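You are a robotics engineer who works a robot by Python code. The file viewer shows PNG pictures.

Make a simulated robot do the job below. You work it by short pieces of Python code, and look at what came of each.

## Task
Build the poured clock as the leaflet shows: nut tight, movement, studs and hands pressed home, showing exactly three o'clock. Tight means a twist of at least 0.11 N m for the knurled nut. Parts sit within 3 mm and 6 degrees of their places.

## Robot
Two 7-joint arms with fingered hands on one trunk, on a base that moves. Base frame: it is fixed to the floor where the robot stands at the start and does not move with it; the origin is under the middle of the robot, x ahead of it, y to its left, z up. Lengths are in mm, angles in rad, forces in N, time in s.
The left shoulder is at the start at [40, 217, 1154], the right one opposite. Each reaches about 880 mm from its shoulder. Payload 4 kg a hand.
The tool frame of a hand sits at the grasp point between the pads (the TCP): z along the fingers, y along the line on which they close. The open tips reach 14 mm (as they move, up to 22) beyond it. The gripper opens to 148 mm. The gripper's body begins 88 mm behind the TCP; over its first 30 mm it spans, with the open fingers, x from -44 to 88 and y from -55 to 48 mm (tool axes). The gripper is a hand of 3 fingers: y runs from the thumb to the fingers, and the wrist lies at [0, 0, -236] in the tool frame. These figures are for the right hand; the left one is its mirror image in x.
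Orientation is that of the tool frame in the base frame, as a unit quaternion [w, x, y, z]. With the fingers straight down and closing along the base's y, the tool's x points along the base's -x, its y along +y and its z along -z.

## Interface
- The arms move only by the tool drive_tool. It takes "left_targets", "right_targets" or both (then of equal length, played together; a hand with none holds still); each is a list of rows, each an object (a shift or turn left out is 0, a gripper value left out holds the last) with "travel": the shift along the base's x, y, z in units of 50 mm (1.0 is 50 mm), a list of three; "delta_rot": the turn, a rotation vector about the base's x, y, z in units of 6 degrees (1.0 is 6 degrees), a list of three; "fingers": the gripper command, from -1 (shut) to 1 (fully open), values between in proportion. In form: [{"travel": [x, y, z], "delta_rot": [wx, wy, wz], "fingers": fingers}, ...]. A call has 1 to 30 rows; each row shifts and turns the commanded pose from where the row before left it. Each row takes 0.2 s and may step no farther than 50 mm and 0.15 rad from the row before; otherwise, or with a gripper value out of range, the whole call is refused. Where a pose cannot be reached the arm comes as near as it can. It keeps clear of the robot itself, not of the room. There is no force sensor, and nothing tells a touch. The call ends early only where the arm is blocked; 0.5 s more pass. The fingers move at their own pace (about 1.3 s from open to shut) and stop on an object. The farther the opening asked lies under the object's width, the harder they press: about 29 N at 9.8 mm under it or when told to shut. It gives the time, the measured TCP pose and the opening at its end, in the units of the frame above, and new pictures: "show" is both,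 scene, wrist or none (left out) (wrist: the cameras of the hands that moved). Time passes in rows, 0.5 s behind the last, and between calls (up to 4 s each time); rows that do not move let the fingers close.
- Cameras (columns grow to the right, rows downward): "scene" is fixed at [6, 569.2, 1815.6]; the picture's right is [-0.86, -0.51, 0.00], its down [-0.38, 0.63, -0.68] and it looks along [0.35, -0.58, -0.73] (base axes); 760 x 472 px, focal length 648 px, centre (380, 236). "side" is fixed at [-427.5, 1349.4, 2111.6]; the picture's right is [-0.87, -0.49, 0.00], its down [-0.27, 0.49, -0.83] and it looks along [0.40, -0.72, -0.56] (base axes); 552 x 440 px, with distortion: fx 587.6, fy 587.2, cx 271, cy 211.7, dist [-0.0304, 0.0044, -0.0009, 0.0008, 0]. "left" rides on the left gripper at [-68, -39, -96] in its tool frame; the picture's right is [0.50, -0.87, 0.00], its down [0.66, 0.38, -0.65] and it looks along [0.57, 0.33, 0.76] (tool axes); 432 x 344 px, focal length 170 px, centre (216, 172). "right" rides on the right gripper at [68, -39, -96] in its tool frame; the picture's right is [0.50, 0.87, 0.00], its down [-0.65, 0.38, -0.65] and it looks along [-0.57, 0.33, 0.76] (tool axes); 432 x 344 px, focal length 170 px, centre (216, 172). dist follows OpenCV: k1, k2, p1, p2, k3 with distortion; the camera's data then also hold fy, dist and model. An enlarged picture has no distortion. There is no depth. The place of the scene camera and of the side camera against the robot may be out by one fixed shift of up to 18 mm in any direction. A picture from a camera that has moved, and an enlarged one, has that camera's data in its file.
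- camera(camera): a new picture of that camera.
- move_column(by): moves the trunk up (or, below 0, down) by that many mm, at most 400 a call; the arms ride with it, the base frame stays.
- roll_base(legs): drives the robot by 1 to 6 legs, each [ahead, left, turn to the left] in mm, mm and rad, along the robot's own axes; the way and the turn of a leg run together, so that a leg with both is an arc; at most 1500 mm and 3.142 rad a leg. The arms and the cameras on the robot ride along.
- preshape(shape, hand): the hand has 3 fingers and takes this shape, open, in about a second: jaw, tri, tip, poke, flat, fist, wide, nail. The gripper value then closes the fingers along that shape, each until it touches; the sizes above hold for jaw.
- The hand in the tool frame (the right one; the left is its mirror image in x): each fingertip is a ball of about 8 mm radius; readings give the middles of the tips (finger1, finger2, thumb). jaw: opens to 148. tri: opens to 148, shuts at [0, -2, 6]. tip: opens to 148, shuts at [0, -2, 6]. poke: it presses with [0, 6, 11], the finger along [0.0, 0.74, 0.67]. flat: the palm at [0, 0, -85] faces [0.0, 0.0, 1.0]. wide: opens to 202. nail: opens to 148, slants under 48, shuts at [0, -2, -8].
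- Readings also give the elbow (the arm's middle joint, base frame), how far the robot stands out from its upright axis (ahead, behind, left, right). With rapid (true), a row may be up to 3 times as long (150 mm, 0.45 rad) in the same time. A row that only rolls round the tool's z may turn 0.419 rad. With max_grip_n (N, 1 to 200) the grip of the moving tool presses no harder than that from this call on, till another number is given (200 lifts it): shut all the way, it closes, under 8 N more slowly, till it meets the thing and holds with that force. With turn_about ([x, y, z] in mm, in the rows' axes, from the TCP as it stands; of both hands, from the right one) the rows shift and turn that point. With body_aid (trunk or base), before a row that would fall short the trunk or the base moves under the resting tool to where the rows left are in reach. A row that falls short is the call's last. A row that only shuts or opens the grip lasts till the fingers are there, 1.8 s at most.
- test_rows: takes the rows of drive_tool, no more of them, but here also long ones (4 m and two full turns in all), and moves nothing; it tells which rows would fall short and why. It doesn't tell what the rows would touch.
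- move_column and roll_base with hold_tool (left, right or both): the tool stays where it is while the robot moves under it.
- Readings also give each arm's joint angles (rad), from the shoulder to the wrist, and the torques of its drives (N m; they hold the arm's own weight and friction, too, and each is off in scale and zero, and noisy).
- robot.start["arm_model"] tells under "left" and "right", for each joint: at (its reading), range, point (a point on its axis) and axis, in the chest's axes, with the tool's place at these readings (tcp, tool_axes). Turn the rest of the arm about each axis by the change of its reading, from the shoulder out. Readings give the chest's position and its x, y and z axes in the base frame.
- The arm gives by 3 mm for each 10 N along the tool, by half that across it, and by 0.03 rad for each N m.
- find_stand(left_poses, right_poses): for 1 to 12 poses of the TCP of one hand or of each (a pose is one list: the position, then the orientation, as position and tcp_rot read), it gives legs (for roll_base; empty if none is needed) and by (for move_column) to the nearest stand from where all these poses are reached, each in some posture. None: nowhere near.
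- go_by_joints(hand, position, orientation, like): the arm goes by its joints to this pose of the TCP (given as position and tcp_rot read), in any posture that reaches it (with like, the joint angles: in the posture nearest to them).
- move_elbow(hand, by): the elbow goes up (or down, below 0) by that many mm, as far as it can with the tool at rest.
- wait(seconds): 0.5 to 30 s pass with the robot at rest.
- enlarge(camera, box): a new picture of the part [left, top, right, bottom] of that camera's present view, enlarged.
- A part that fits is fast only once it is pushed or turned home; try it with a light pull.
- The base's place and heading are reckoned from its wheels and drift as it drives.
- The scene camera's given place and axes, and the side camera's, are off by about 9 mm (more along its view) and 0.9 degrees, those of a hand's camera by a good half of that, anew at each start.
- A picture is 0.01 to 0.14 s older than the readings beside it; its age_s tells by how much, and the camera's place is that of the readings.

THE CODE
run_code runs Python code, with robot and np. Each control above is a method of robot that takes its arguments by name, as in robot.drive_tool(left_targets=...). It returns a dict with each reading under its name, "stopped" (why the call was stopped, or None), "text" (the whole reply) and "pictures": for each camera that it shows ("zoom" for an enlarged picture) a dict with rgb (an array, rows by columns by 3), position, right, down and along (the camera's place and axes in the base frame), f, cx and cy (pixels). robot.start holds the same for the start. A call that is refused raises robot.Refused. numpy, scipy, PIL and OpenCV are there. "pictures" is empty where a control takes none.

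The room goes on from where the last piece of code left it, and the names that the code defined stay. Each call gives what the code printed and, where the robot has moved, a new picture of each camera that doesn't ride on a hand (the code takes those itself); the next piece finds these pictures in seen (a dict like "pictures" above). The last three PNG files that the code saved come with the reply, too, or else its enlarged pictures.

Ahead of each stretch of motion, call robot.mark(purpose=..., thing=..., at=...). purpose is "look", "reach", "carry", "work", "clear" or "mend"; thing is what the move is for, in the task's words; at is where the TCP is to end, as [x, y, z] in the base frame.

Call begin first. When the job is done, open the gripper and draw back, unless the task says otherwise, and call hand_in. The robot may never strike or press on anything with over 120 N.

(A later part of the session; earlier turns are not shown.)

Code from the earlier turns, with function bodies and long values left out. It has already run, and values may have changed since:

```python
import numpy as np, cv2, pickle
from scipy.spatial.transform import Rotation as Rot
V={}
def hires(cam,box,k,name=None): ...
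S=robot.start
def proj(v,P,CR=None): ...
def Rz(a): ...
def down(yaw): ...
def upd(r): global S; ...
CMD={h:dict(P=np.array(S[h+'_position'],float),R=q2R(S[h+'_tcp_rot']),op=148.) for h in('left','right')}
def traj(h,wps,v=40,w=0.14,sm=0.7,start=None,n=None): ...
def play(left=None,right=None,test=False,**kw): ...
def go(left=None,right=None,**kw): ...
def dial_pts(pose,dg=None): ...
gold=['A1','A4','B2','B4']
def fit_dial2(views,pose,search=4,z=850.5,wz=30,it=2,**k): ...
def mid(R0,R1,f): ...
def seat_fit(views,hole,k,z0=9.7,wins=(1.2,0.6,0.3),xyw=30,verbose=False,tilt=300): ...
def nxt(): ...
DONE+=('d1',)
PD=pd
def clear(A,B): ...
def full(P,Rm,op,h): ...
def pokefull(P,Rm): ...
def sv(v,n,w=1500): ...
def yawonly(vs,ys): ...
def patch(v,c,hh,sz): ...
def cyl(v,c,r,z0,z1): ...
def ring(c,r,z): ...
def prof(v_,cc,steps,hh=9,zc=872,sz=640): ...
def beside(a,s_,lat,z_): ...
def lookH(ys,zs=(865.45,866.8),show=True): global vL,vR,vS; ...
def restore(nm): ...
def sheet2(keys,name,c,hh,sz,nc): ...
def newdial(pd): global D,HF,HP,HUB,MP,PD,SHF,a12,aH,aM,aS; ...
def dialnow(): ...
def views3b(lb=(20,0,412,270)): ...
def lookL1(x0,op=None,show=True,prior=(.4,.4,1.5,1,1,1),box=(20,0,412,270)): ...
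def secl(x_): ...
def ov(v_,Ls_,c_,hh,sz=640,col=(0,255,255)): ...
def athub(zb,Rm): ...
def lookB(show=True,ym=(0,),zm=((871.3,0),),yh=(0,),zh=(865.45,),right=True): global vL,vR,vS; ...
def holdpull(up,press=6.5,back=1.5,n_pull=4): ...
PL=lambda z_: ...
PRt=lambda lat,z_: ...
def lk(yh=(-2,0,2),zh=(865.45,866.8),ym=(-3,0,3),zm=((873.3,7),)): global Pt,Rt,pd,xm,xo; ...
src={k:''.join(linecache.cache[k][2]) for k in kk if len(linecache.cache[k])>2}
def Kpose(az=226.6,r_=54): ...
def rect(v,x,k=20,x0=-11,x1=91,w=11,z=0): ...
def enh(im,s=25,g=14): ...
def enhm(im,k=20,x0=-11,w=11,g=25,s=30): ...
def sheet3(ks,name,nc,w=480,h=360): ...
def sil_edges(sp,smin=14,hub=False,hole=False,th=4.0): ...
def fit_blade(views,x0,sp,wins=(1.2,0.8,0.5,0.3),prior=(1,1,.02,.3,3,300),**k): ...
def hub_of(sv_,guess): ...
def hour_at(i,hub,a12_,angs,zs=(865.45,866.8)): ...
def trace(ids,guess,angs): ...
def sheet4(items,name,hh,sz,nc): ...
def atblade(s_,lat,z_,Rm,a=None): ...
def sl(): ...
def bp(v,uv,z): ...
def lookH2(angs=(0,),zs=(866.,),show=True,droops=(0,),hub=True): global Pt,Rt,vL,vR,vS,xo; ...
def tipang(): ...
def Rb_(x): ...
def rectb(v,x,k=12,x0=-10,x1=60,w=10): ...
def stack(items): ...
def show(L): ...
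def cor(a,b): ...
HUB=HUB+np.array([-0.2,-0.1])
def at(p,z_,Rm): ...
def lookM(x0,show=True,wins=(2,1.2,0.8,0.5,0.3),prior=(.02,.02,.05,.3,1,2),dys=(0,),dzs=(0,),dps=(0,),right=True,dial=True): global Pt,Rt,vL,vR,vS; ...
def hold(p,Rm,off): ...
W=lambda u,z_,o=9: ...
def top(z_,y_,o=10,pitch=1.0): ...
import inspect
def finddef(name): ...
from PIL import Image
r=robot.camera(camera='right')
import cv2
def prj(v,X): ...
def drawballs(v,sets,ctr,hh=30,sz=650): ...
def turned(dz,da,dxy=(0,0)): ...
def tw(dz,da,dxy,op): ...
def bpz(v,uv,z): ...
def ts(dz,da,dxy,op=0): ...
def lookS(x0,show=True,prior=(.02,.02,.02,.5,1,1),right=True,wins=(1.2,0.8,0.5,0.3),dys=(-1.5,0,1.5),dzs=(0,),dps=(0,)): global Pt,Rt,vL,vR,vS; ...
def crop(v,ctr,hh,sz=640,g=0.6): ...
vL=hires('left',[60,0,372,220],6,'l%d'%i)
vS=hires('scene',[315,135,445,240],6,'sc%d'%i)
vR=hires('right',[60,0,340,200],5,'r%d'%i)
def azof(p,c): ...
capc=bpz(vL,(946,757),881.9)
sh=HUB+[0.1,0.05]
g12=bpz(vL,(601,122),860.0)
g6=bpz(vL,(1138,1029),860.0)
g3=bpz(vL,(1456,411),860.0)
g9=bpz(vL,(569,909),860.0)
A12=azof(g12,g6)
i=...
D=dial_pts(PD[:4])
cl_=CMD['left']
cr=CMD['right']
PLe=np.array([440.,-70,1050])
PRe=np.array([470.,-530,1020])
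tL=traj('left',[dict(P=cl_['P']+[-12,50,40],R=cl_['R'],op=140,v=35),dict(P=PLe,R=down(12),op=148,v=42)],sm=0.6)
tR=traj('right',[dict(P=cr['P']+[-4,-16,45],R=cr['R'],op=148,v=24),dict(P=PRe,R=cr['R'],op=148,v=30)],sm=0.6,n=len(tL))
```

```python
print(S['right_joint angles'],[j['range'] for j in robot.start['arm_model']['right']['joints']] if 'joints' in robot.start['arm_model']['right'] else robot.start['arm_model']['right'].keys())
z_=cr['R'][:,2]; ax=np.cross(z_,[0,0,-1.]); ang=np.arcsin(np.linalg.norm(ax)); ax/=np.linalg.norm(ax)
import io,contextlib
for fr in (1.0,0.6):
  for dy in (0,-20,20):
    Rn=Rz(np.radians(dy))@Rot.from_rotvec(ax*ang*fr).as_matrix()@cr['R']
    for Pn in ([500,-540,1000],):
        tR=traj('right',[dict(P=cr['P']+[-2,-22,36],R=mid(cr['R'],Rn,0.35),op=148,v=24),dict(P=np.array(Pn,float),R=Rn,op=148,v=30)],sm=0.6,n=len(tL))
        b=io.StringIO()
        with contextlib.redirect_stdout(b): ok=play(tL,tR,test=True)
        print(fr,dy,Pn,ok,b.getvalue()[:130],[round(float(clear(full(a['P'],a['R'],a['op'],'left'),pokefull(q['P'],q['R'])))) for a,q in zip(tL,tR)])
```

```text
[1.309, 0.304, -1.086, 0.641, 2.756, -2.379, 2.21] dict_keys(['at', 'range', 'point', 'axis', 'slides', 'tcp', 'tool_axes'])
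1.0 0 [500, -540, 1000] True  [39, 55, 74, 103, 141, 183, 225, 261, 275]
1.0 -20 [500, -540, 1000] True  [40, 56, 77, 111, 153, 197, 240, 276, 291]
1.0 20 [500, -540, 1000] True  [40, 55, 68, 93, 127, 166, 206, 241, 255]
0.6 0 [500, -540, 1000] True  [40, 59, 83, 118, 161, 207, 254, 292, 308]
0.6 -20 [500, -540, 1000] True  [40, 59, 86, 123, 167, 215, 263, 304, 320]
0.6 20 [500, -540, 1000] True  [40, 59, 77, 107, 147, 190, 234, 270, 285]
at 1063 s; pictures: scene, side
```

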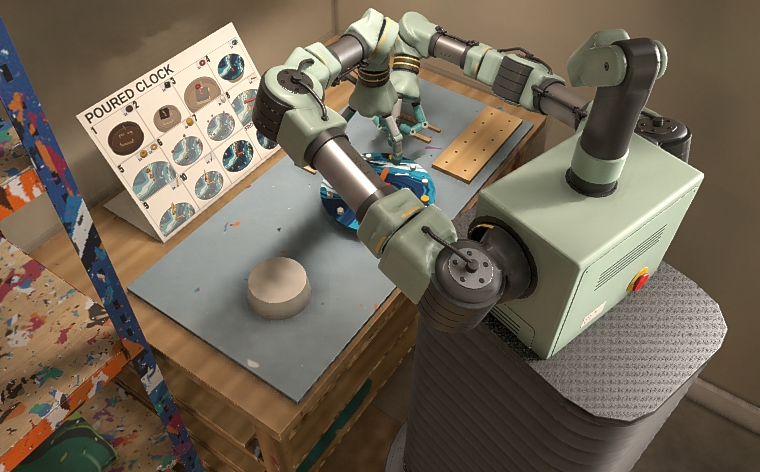

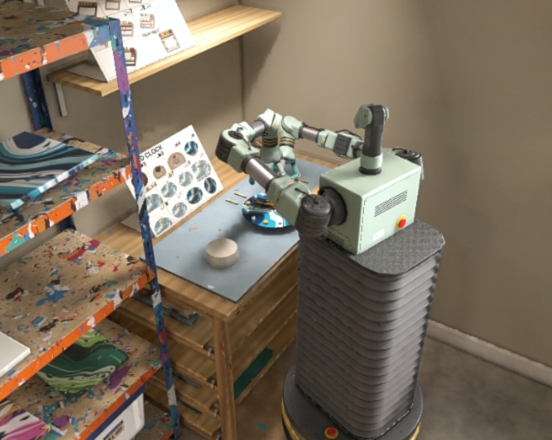

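```python
Rn=Rot.from_rotvec(ax*ang*0.6).as_matrix()@cr['R']
tR=traj('right',[dict(P=cr['P']+[-2,-22,36],R=mid(cr['R'],Rn,0.35),op=148,v=24),dict(P=np.array([500.,-540,1000]),R=Rn,op=148,v=30)],sm=0.6,n=len(tL))
robot.mark(purpose='clear',thing='poured clock',at=PLe.tolist())
go(left=tL,right=tR)
r=robot.preshape(shape='jaw',hand='right'); upd(r); print(r['stopped'],S['left_opening'],S['right_opening'],S['left_position'],S['right_position'])
i=nxt(); vS=hires('scene',[310,140,446,245],6,'sc%d'%i); Image.fromarray(vS['rgb']).resize((1632,1260),Image.LANCZOS).save('a.png')
vA=hires('scene',[60,10,560,410],3,'sc_all'); Image.fromarray(vA['rgb']).save('b.png')
for h in ['d%d'%j for j in range(1,13)]:
    k='A1' if h in ('d12','d3','d6','d9') else 'B1'
    try:
        xx,R_=seat_fit([vS],h,k,z0=9.6,wins=(1.4,0.8,0.4),xyw=30); print(h,np.round(xx[:3]-D[h],2))
    except Exception as e: print(h,str(e)[:40])
```

```text
None 145.8 144.5 [442.1, -73.1, 1049.3] [501.0, -539.7, 1000.5]
d1 [0.  0.  9.6]
d2 [-0.   -0.   10.33]
d3 [-0.   -0.   10.59]
d4 [-0.   -0.   10.21]
d5 [-0.   -0.   10.54]
d6 [-0.   -0.   10.49]
d7 [-0.   -0.   10.34]
d8 [-0.   -0.    9.96]
d9 [-0.   -0.   10.27]
d10 [ 0.    0.   10.41]
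d11 [ 0.    0.   10.21]
d12 [ 0.    0.   10.49]
at 1066 s; pictures: scene, side, a.png, b.png
```

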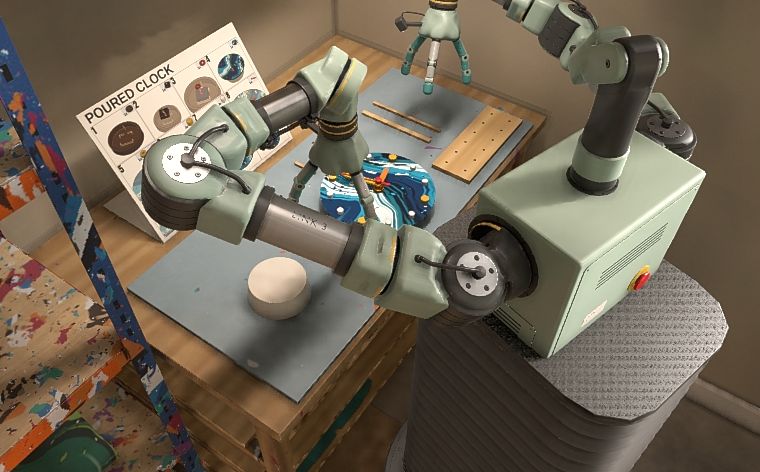

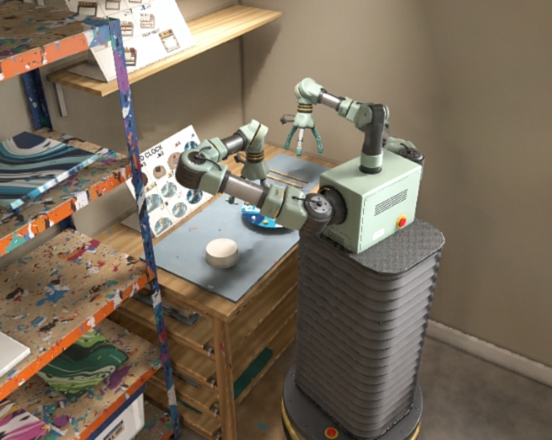

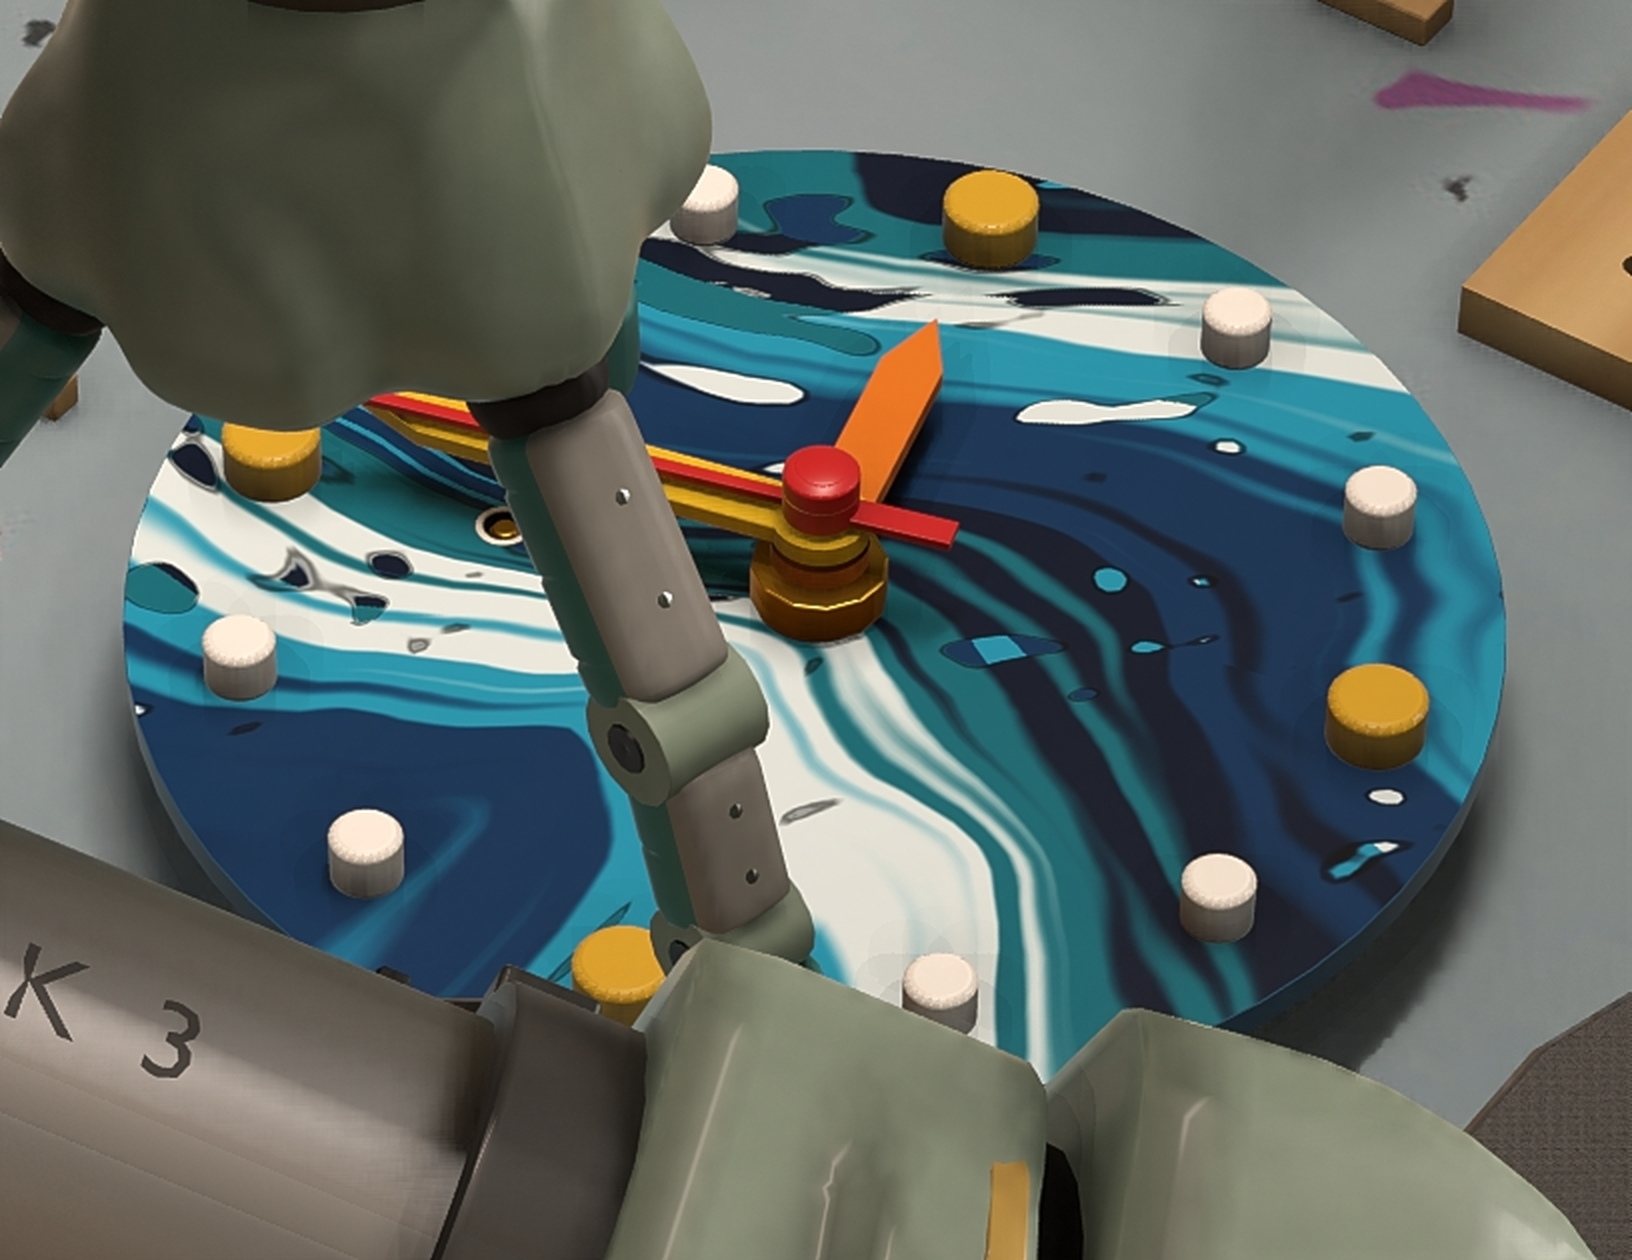

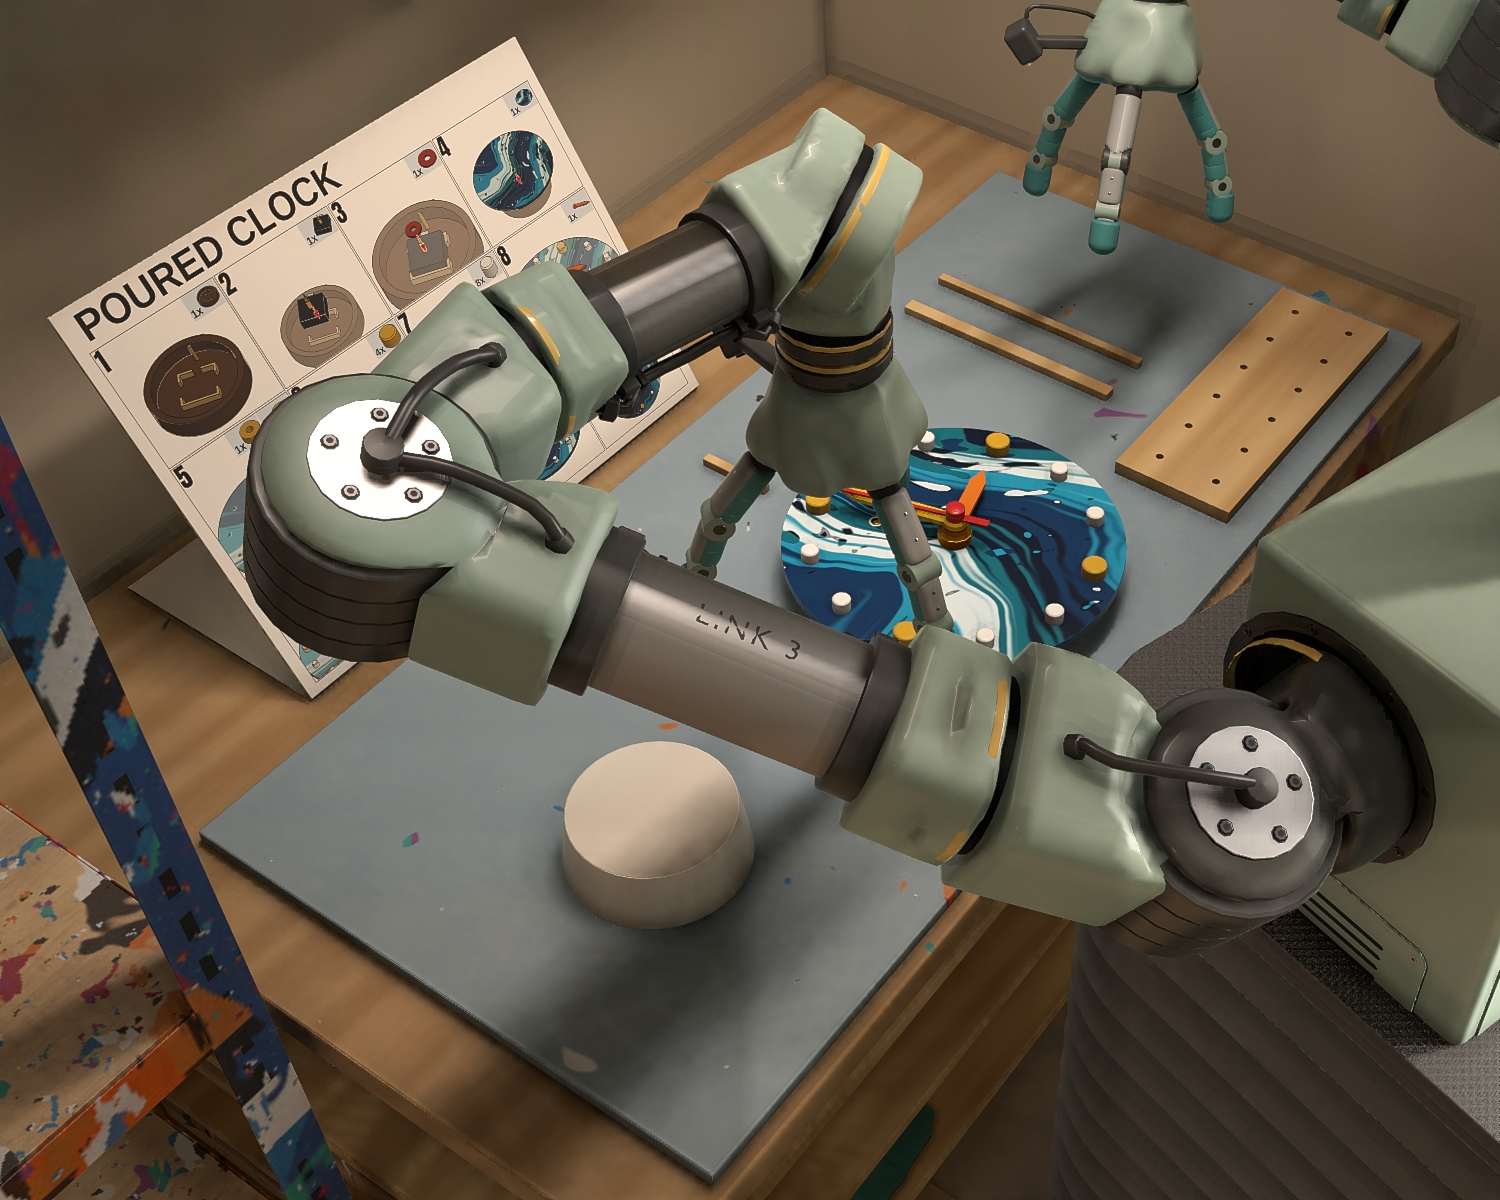

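```python
ks=list(V.keys()); print(len(ks),ks[:40])
cands=[k for k in ks if V[k]['cam']=='scene' and V[k]['rgb'].shape[1]>1100]; print([(k,V[k]['rgb'].shape) for k in cands][:20])
vl=hires('side',[125,115,235,240],6,'tmp'); Image.fromarray(vl['rgb']).save('a.png')
def rect(v,c,z,hh,sz=480,a=0,g=0.6):
    u=np.linspace(-hh,hh,sz); X,Y=np.meshgrid(u,u); P=np.c_[-Y.ravel(),-X.ravel(),np.zeros(sz*sz)]@Rz(a).T+np.r_[c,z]
    uv=proj(v,P).reshape(sz,sz,2).astype(np.float32)
    return cv2.remap(np.clip(255*(v['rgb']/255.)**g,0,255).astype(np.uint8),uv[...,0],uv[...,1],cv2.INTER_CUBIC)
sc=[k for k in ks if k.startswith('sc') and k[2:].isdigit()]; print(sc)
```

```text
904 ['r0', 'sc0a', 'sc0b', 'sd0', 'l0', 'r0b', 'sd0b', 'sc0c', 'tmp', 'tmp2', 'l1', 'sc1', 'r1', 'r2', 'l2', 'sc2', 'r3', 'r4g', 'r5', 'sc5', 'r5f', 'r6', 'sc6', 'r7', 'sc7', 'r8', 'sc8', 'sc9', 'sc10', 'r10', 'r11', 'sc11', 'sc12', 'sc13', 'r14', 'sc14', 'l15', 'l16', 's16', 'l17']
[('sc0a', (1140, 1320, 3)), ('sc0b', (1100, 1400, 3)), ('sc1', (1620, 1800, 3)), ('sc2', (1140, 1560, 3)), ('scall', (944, 1520, 3)), ('leaf358', (1320, 1260, 3)), ('sc_all', (1200, 1500, 3))]
['sc1', 'sc2', 'sc5', 'sc6', 'sc7', 'sc8', 'sc9', 'sc10', 'sc11', 'sc12', 'sc13', 'sc14', 'sc20', 'sc21', 'sc22', 'sc23', 'sc26', 'sc27', 'sc28', 'sc29', 'sc30', 'sc31', 'sc32', 'sc33', 'sc38', 'sc39', 'sc40', 'sc41', 'sc45', 'sc46', 'sc47', 'sc48', 'sc49', 'sc50', 'sc54', 'sc55', 'sc56', 'sc57', 'sc58', 'sc59', 'sc60', 'sc61', 'sc62', 'sc63', 'sc64', 'sc65', 'sc66', 'sc67', 'sc70', 'sc71', 'sc74', 'sc75', 'sc76', 'sc77', 'sc78', 'sc79', 'sc81', 'sc82', 'sc83', 'sc87', 'sc91', 'sc92', 'sc95', 'sc96', 'sc97', 'sc98', 'sc99', 'sc100', 'sc101', 'sc106', 'sc107', 'sc109', 'sc110', 'sc111', 'sc112', 'sc115', 'sc116', 'sc117', 'sc118', 'sc119', 'sc120',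 'sc124', 'sc125', 'sc126', 'sc127', 'sc132', 'sc133', 'sc134', 'sc135', 'sc136', 'sc137', 'sc142', 'sc143', 'sc144', 'sc145', 'sc146', 'sc151', 'sc152', 'sc153', 'sc154', 'sc155', 'sc161', 'sc162', 'sc163', 'sc164', 'sc165', 'sc170', 'sc171', 'sc172', 'sc173', 'sc174', 'sc179', 'sc180', 'sc181', 'sc182', 'sc183', 'sc184', 'sc185', 'sc186', 'sc191', 'sc192', 'sc193', 'sc194', 'sc195', 'sc200', 'sc201', 'sc202', 'sc203', 'sc204', 'sc205', 'sc206', 'sc207', 'sc208', 'sc209', 'sc210', 'sc211', 'sc212', 'sc218', 'sc226', 'sc227', 'sc228', 'sc229', 'sc230', 'sc232', 'sc233', 'sc234', 'sc235', 'sc236', 'sc238', 'sc239', 'sc240', 'sc241', 'sc242', 'sc243', 'sc245', 'sc247', 'sc248', 'sc249', 'sc250', 'sc251', 'sc252', 'sc253', 'sc254', 'sc255', 'sc256', 'sc257', 'sc259', 'sc260', 'sc295', 'sc296', 'sc297', 'sc298', 'sc299', 'sc300', 'sc301', 'sc302', 'sc303', 'sc304', 'sc305', 'sc306', 'sc307', 'sc308', 'sc309', 'sc310', 'sc311', 'sc312', 'sc314', 'sc317', 'sc318', 'sc320', 'sc323', 'sc324', 'sc325', 'sc326', 'sc327', 'sc328', 'sc329', 'sc330', 'sc331', 'sc332', 'sc333', 'sc336', 'sc337', 'sc341', 'sc342', 'sc343', 'sc344', 'sc345', 'sc346', 'sc347', 'sc348', 'sc349', 'sc350', 'sc351', 'sc352', 'sc353', 'sc354', 'sc355', 'sc356', 'sc357', 'sc360', 'sc361', 'sc362', 'sc363', 'sc365', 'sc367', 'sc368', 'sc370', 'sc372', 'sc374', 'sc376', 'sc377', 'sc379', 'sc381', 'sc383', 'sc385', 'sc387', 'sc389', 'sc391', 'sc393', 'sc395', 'sc397', 'sc399', 'sc401', 'sc403', 'sc405', 'sc407', 'sc409', 'sc410', 'sc412', 'sc414', 'sc416', 'sc418', 'sc420', 'sc422', 'sc424', 'sc426', 'sc428', 'sc431', 'sc434', 'sc436', 'sc437', 'sc438', 'sc439', 'sc441', 'sc442', 'sc444', 'sc446', 'sc448', 'sc450', 'sc452', 'sc454', 'sc456', 'sc458', 'sc460', 'sc462', 'sc464', 'sc467', 'sc469', 'sc470', 'sc471',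 'sc472', 'sc473', 'sc474', 'sc475', 'sc476', 'sc477', 'sc478']
at 1066 s; pictures: a.png
```

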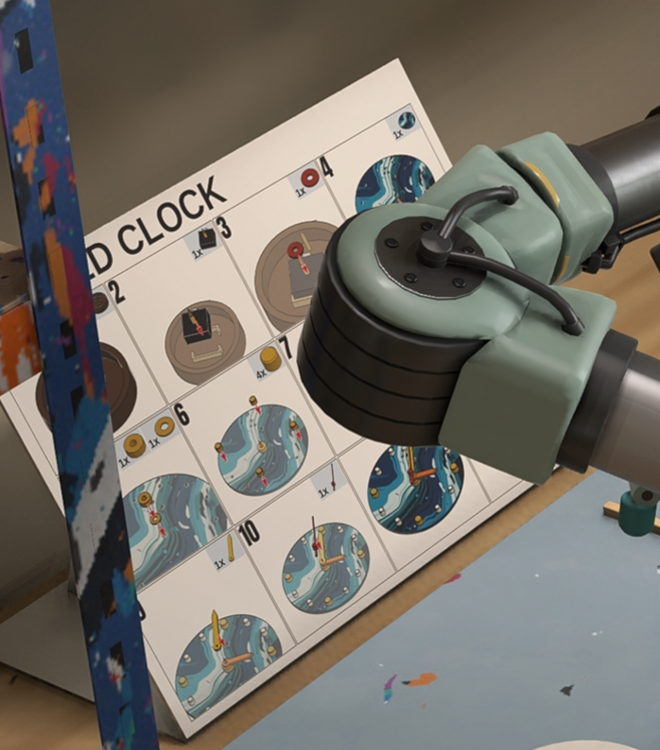

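```python
Image.fromarray(V['leaf358']['rgb']).save('a.png')
ims=[];info=[]
for k in ['sc91','sc101','sc124','sc151','sc170','sc200','sc218','sc478']:
    v_=V[k]
    try:
        if k=='sc478': pd=PD.copy(); n=[0]
        else:
            best=None
            for a0 in (-4,4,12):
                for c0 in ((502,-300),(498,-304),(505,-305)):
                    try:
                        pd,res,n=fit_dial2([v_],np.r_[c0,850.47,np.radians(a0),0,0],z=850.47)
                        if best is None or n[0]>best[1][0]: best=(pd,n)
                    except Exception as e: pass
            pd,n=best
        info.append((k,np.round(pd[:2],1).tolist(),round(float(np.degrees(pd[3])),1),n[0]))
        ims.append(rect(v_,pd[:2],859.9,26,a=pd[3]))
    except Exception as e: info.append((k,str(e)[:50])); ims.append(np.zeros((480,480,3),np.uint8))
print(info); Image.fromarray(np.vstack([np.hstack(ims[:4]),np.hstack(ims[4:])])).save('b.png')
```

```text
[('sc91', 'cannot unpack non-iterable NoneType object'), ('sc101', [511.5, -312.7], 3.6, 4), ('sc124', [500.5, -299.9], -4.6, 1), ('sc151', 'cannot unpack non-iterable NoneType object'), ('sc170', [508.7, -319.6], 7.2, 2), ('sc200', [495.3, -303.8], -1.8, 1), ('sc218', 'cannot unpack non-iterable NoneType object'), ('sc478', [502.1, -304.8], 12.4, 0)]
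at 1066 s; pictures: a.png, b.png
```

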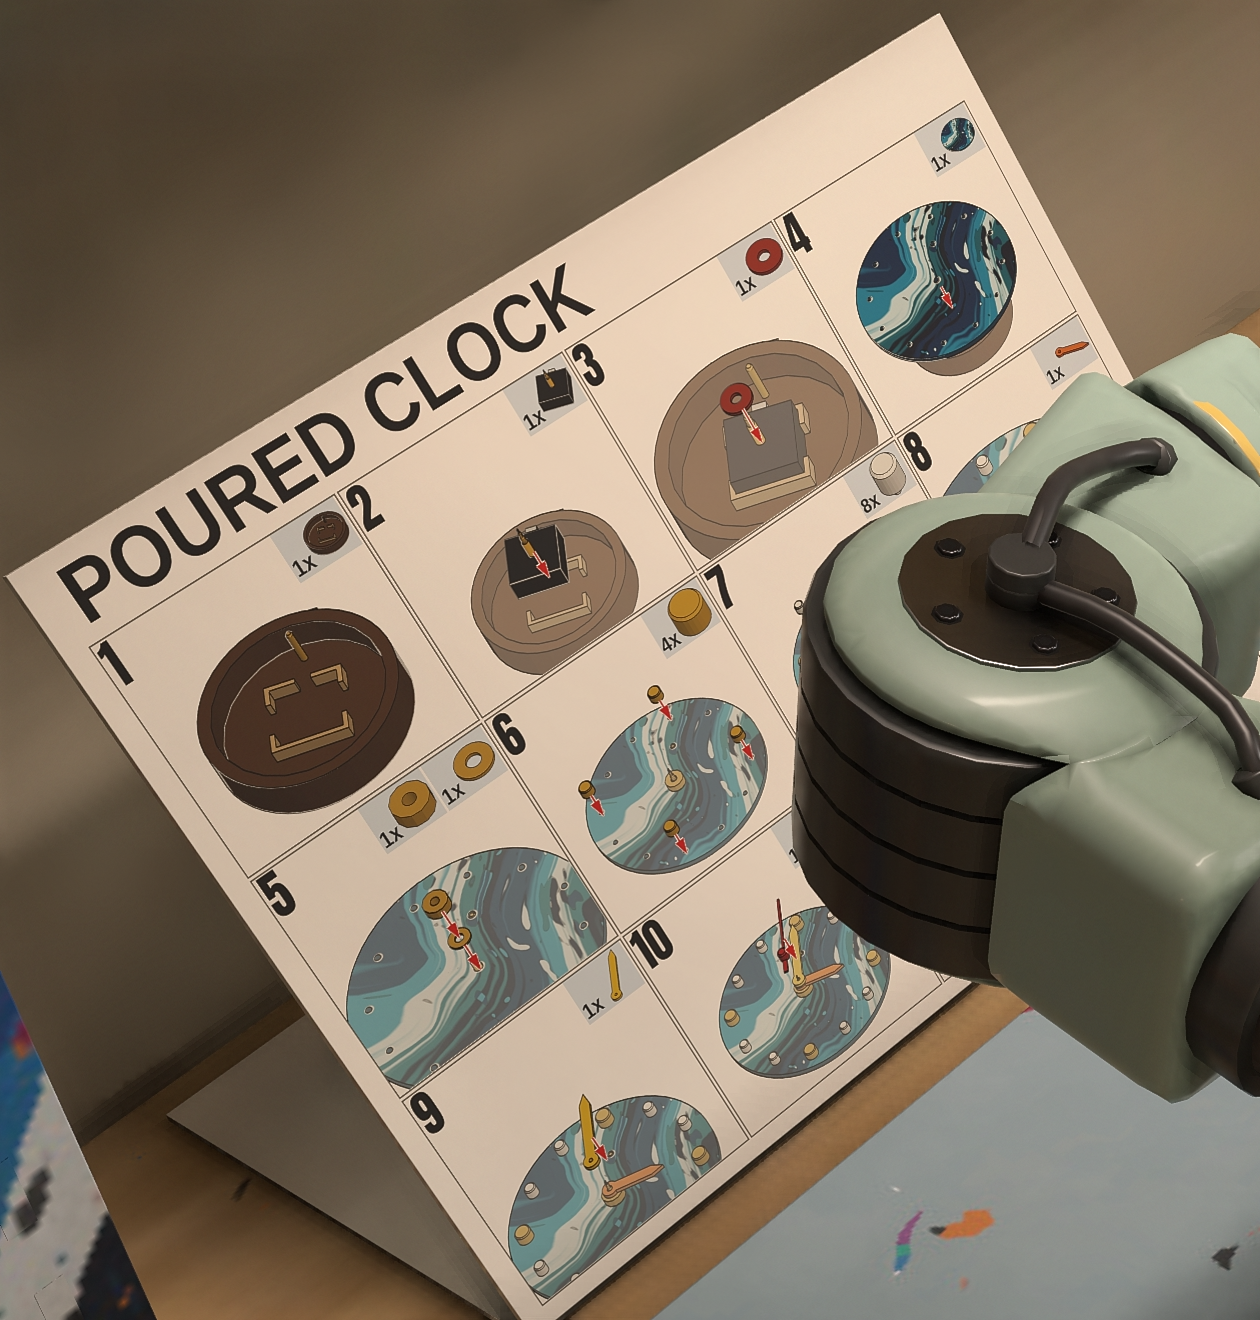

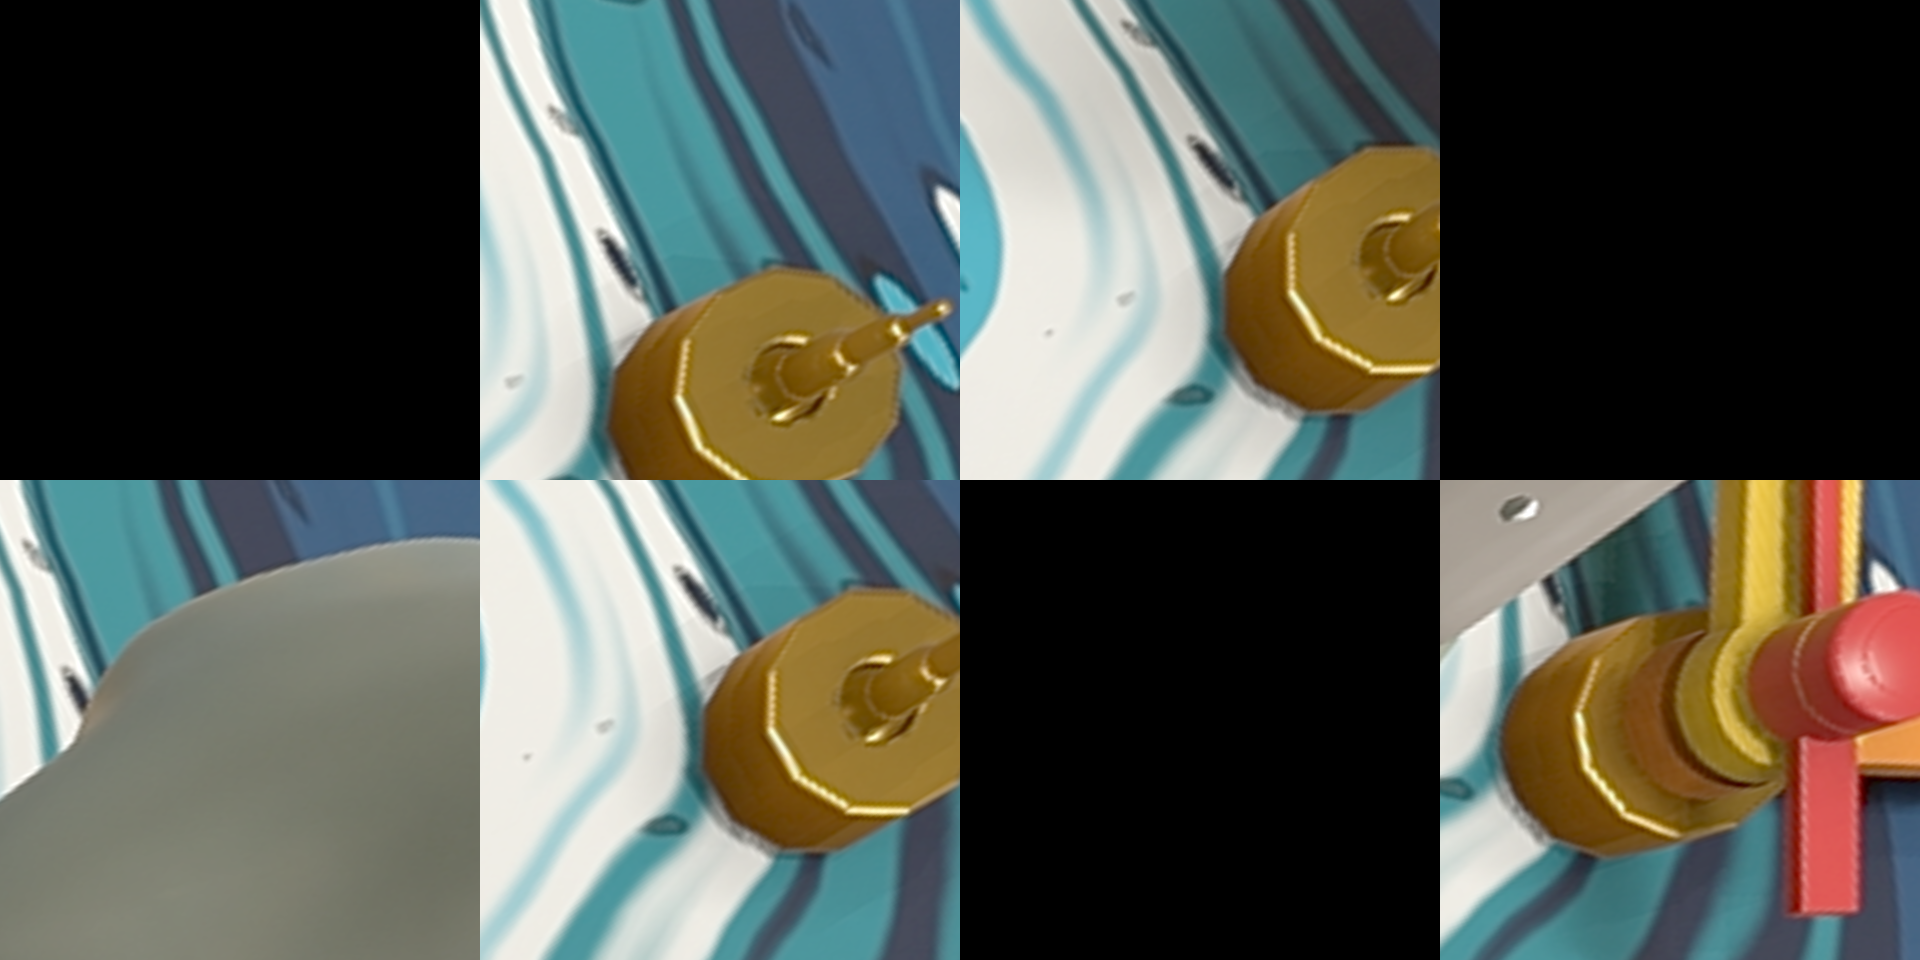

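```python
def dialrel(k):
    A=rect(V[k],[502,-305],850.47,120,sz=960); B=rect(V['sc478'],[502,-305],850.47,120,sz=960)
    sf=cv2.SIFT_create(contrastThreshold=0.01); ka,da=sf.detectAndCompute(cv2.cvtColor(A,cv2.COLOR_RGB2GRAY),None); kb,db=sf.detectAndCompute(cv2.cvtColor(B,cv2.COLOR_RGB2GRAY),None)
    m=[a for a,b in cv2.BFMatcher().knnMatch(da,db,k=2) if a.distance<0.7*b.distance]
    pa=np.array([ka[a.queryIdx].pt for a in m]); pb=np.array([kb[a.trainIdx].pt for a in m]); kk=np.linalg.norm(pb-480,axis=1)<440
    M,inl=cv2.estimateAffinePartial2D(pa[kk],pb[kk],ransacReprojThreshold=1.5)
    c_=cv2.invertAffineTransform(M)@np.array([480,480,1.])
    return -np.degrees(np.arctan2(M[1,0],M[0,0])),int(inl.sum()),np.array([502-(c_[1]-480)/4,-305-(c_[0]-480)/4])
ims=[]
for k in ['sc101','sc124','sc200','sc478']:
    da_,n_,c_=dialrel(k); print(k,'dial turned since by %.2f'%da_,n_,c_)
    im=rect(V[k],c_+[-0.1,-0.25],859.9,17,a=PD[3]-np.radians(da_)).copy()
    for ph,col in ((-2.4,(255,0,255)),):
        pts=np.array([[240-12.3*14.1*np.sin(np.radians(ph+30*j)),240-12.3*14.1*np.cos(np.radians(ph+30*j))] for j in range(12)])
        for p in pts: cv2.circle(im,tuple(np.round(p).astype(int)),2,col,-1)
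    ims.append(im)
Image.fromarray(np.hstack(ims)).save('a.png')
```

```text
sc101 dial turned since by -1.66 218 [ 496.51 -320.19]
sc124 dial turned since by -1.55 214 [ 496.55 -320.22]
sc200 dial turned since by -1.75 295 [ 496.81 -320.28]
sc478 dial turned since by -0.00 2385 [ 502. -305.]
at 1066 s; pictures: a.png
```

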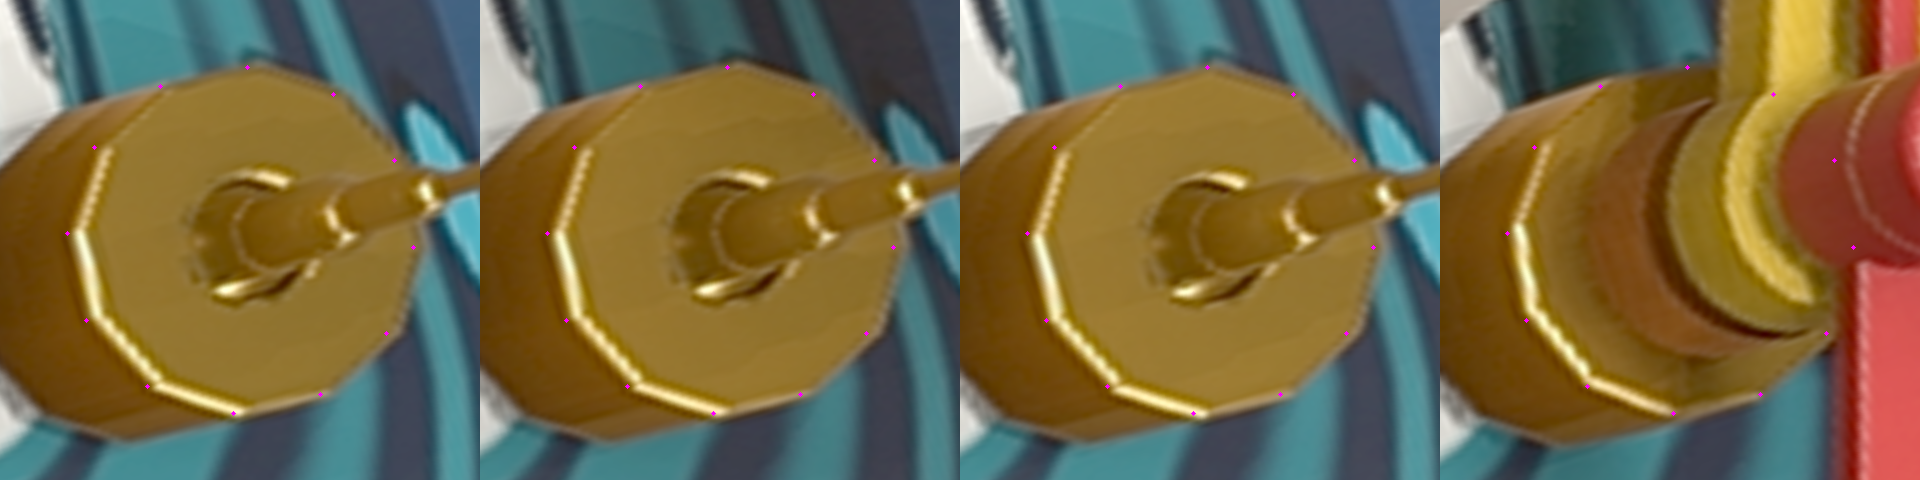

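Request:
hand_in()

```text
Handed in.
```

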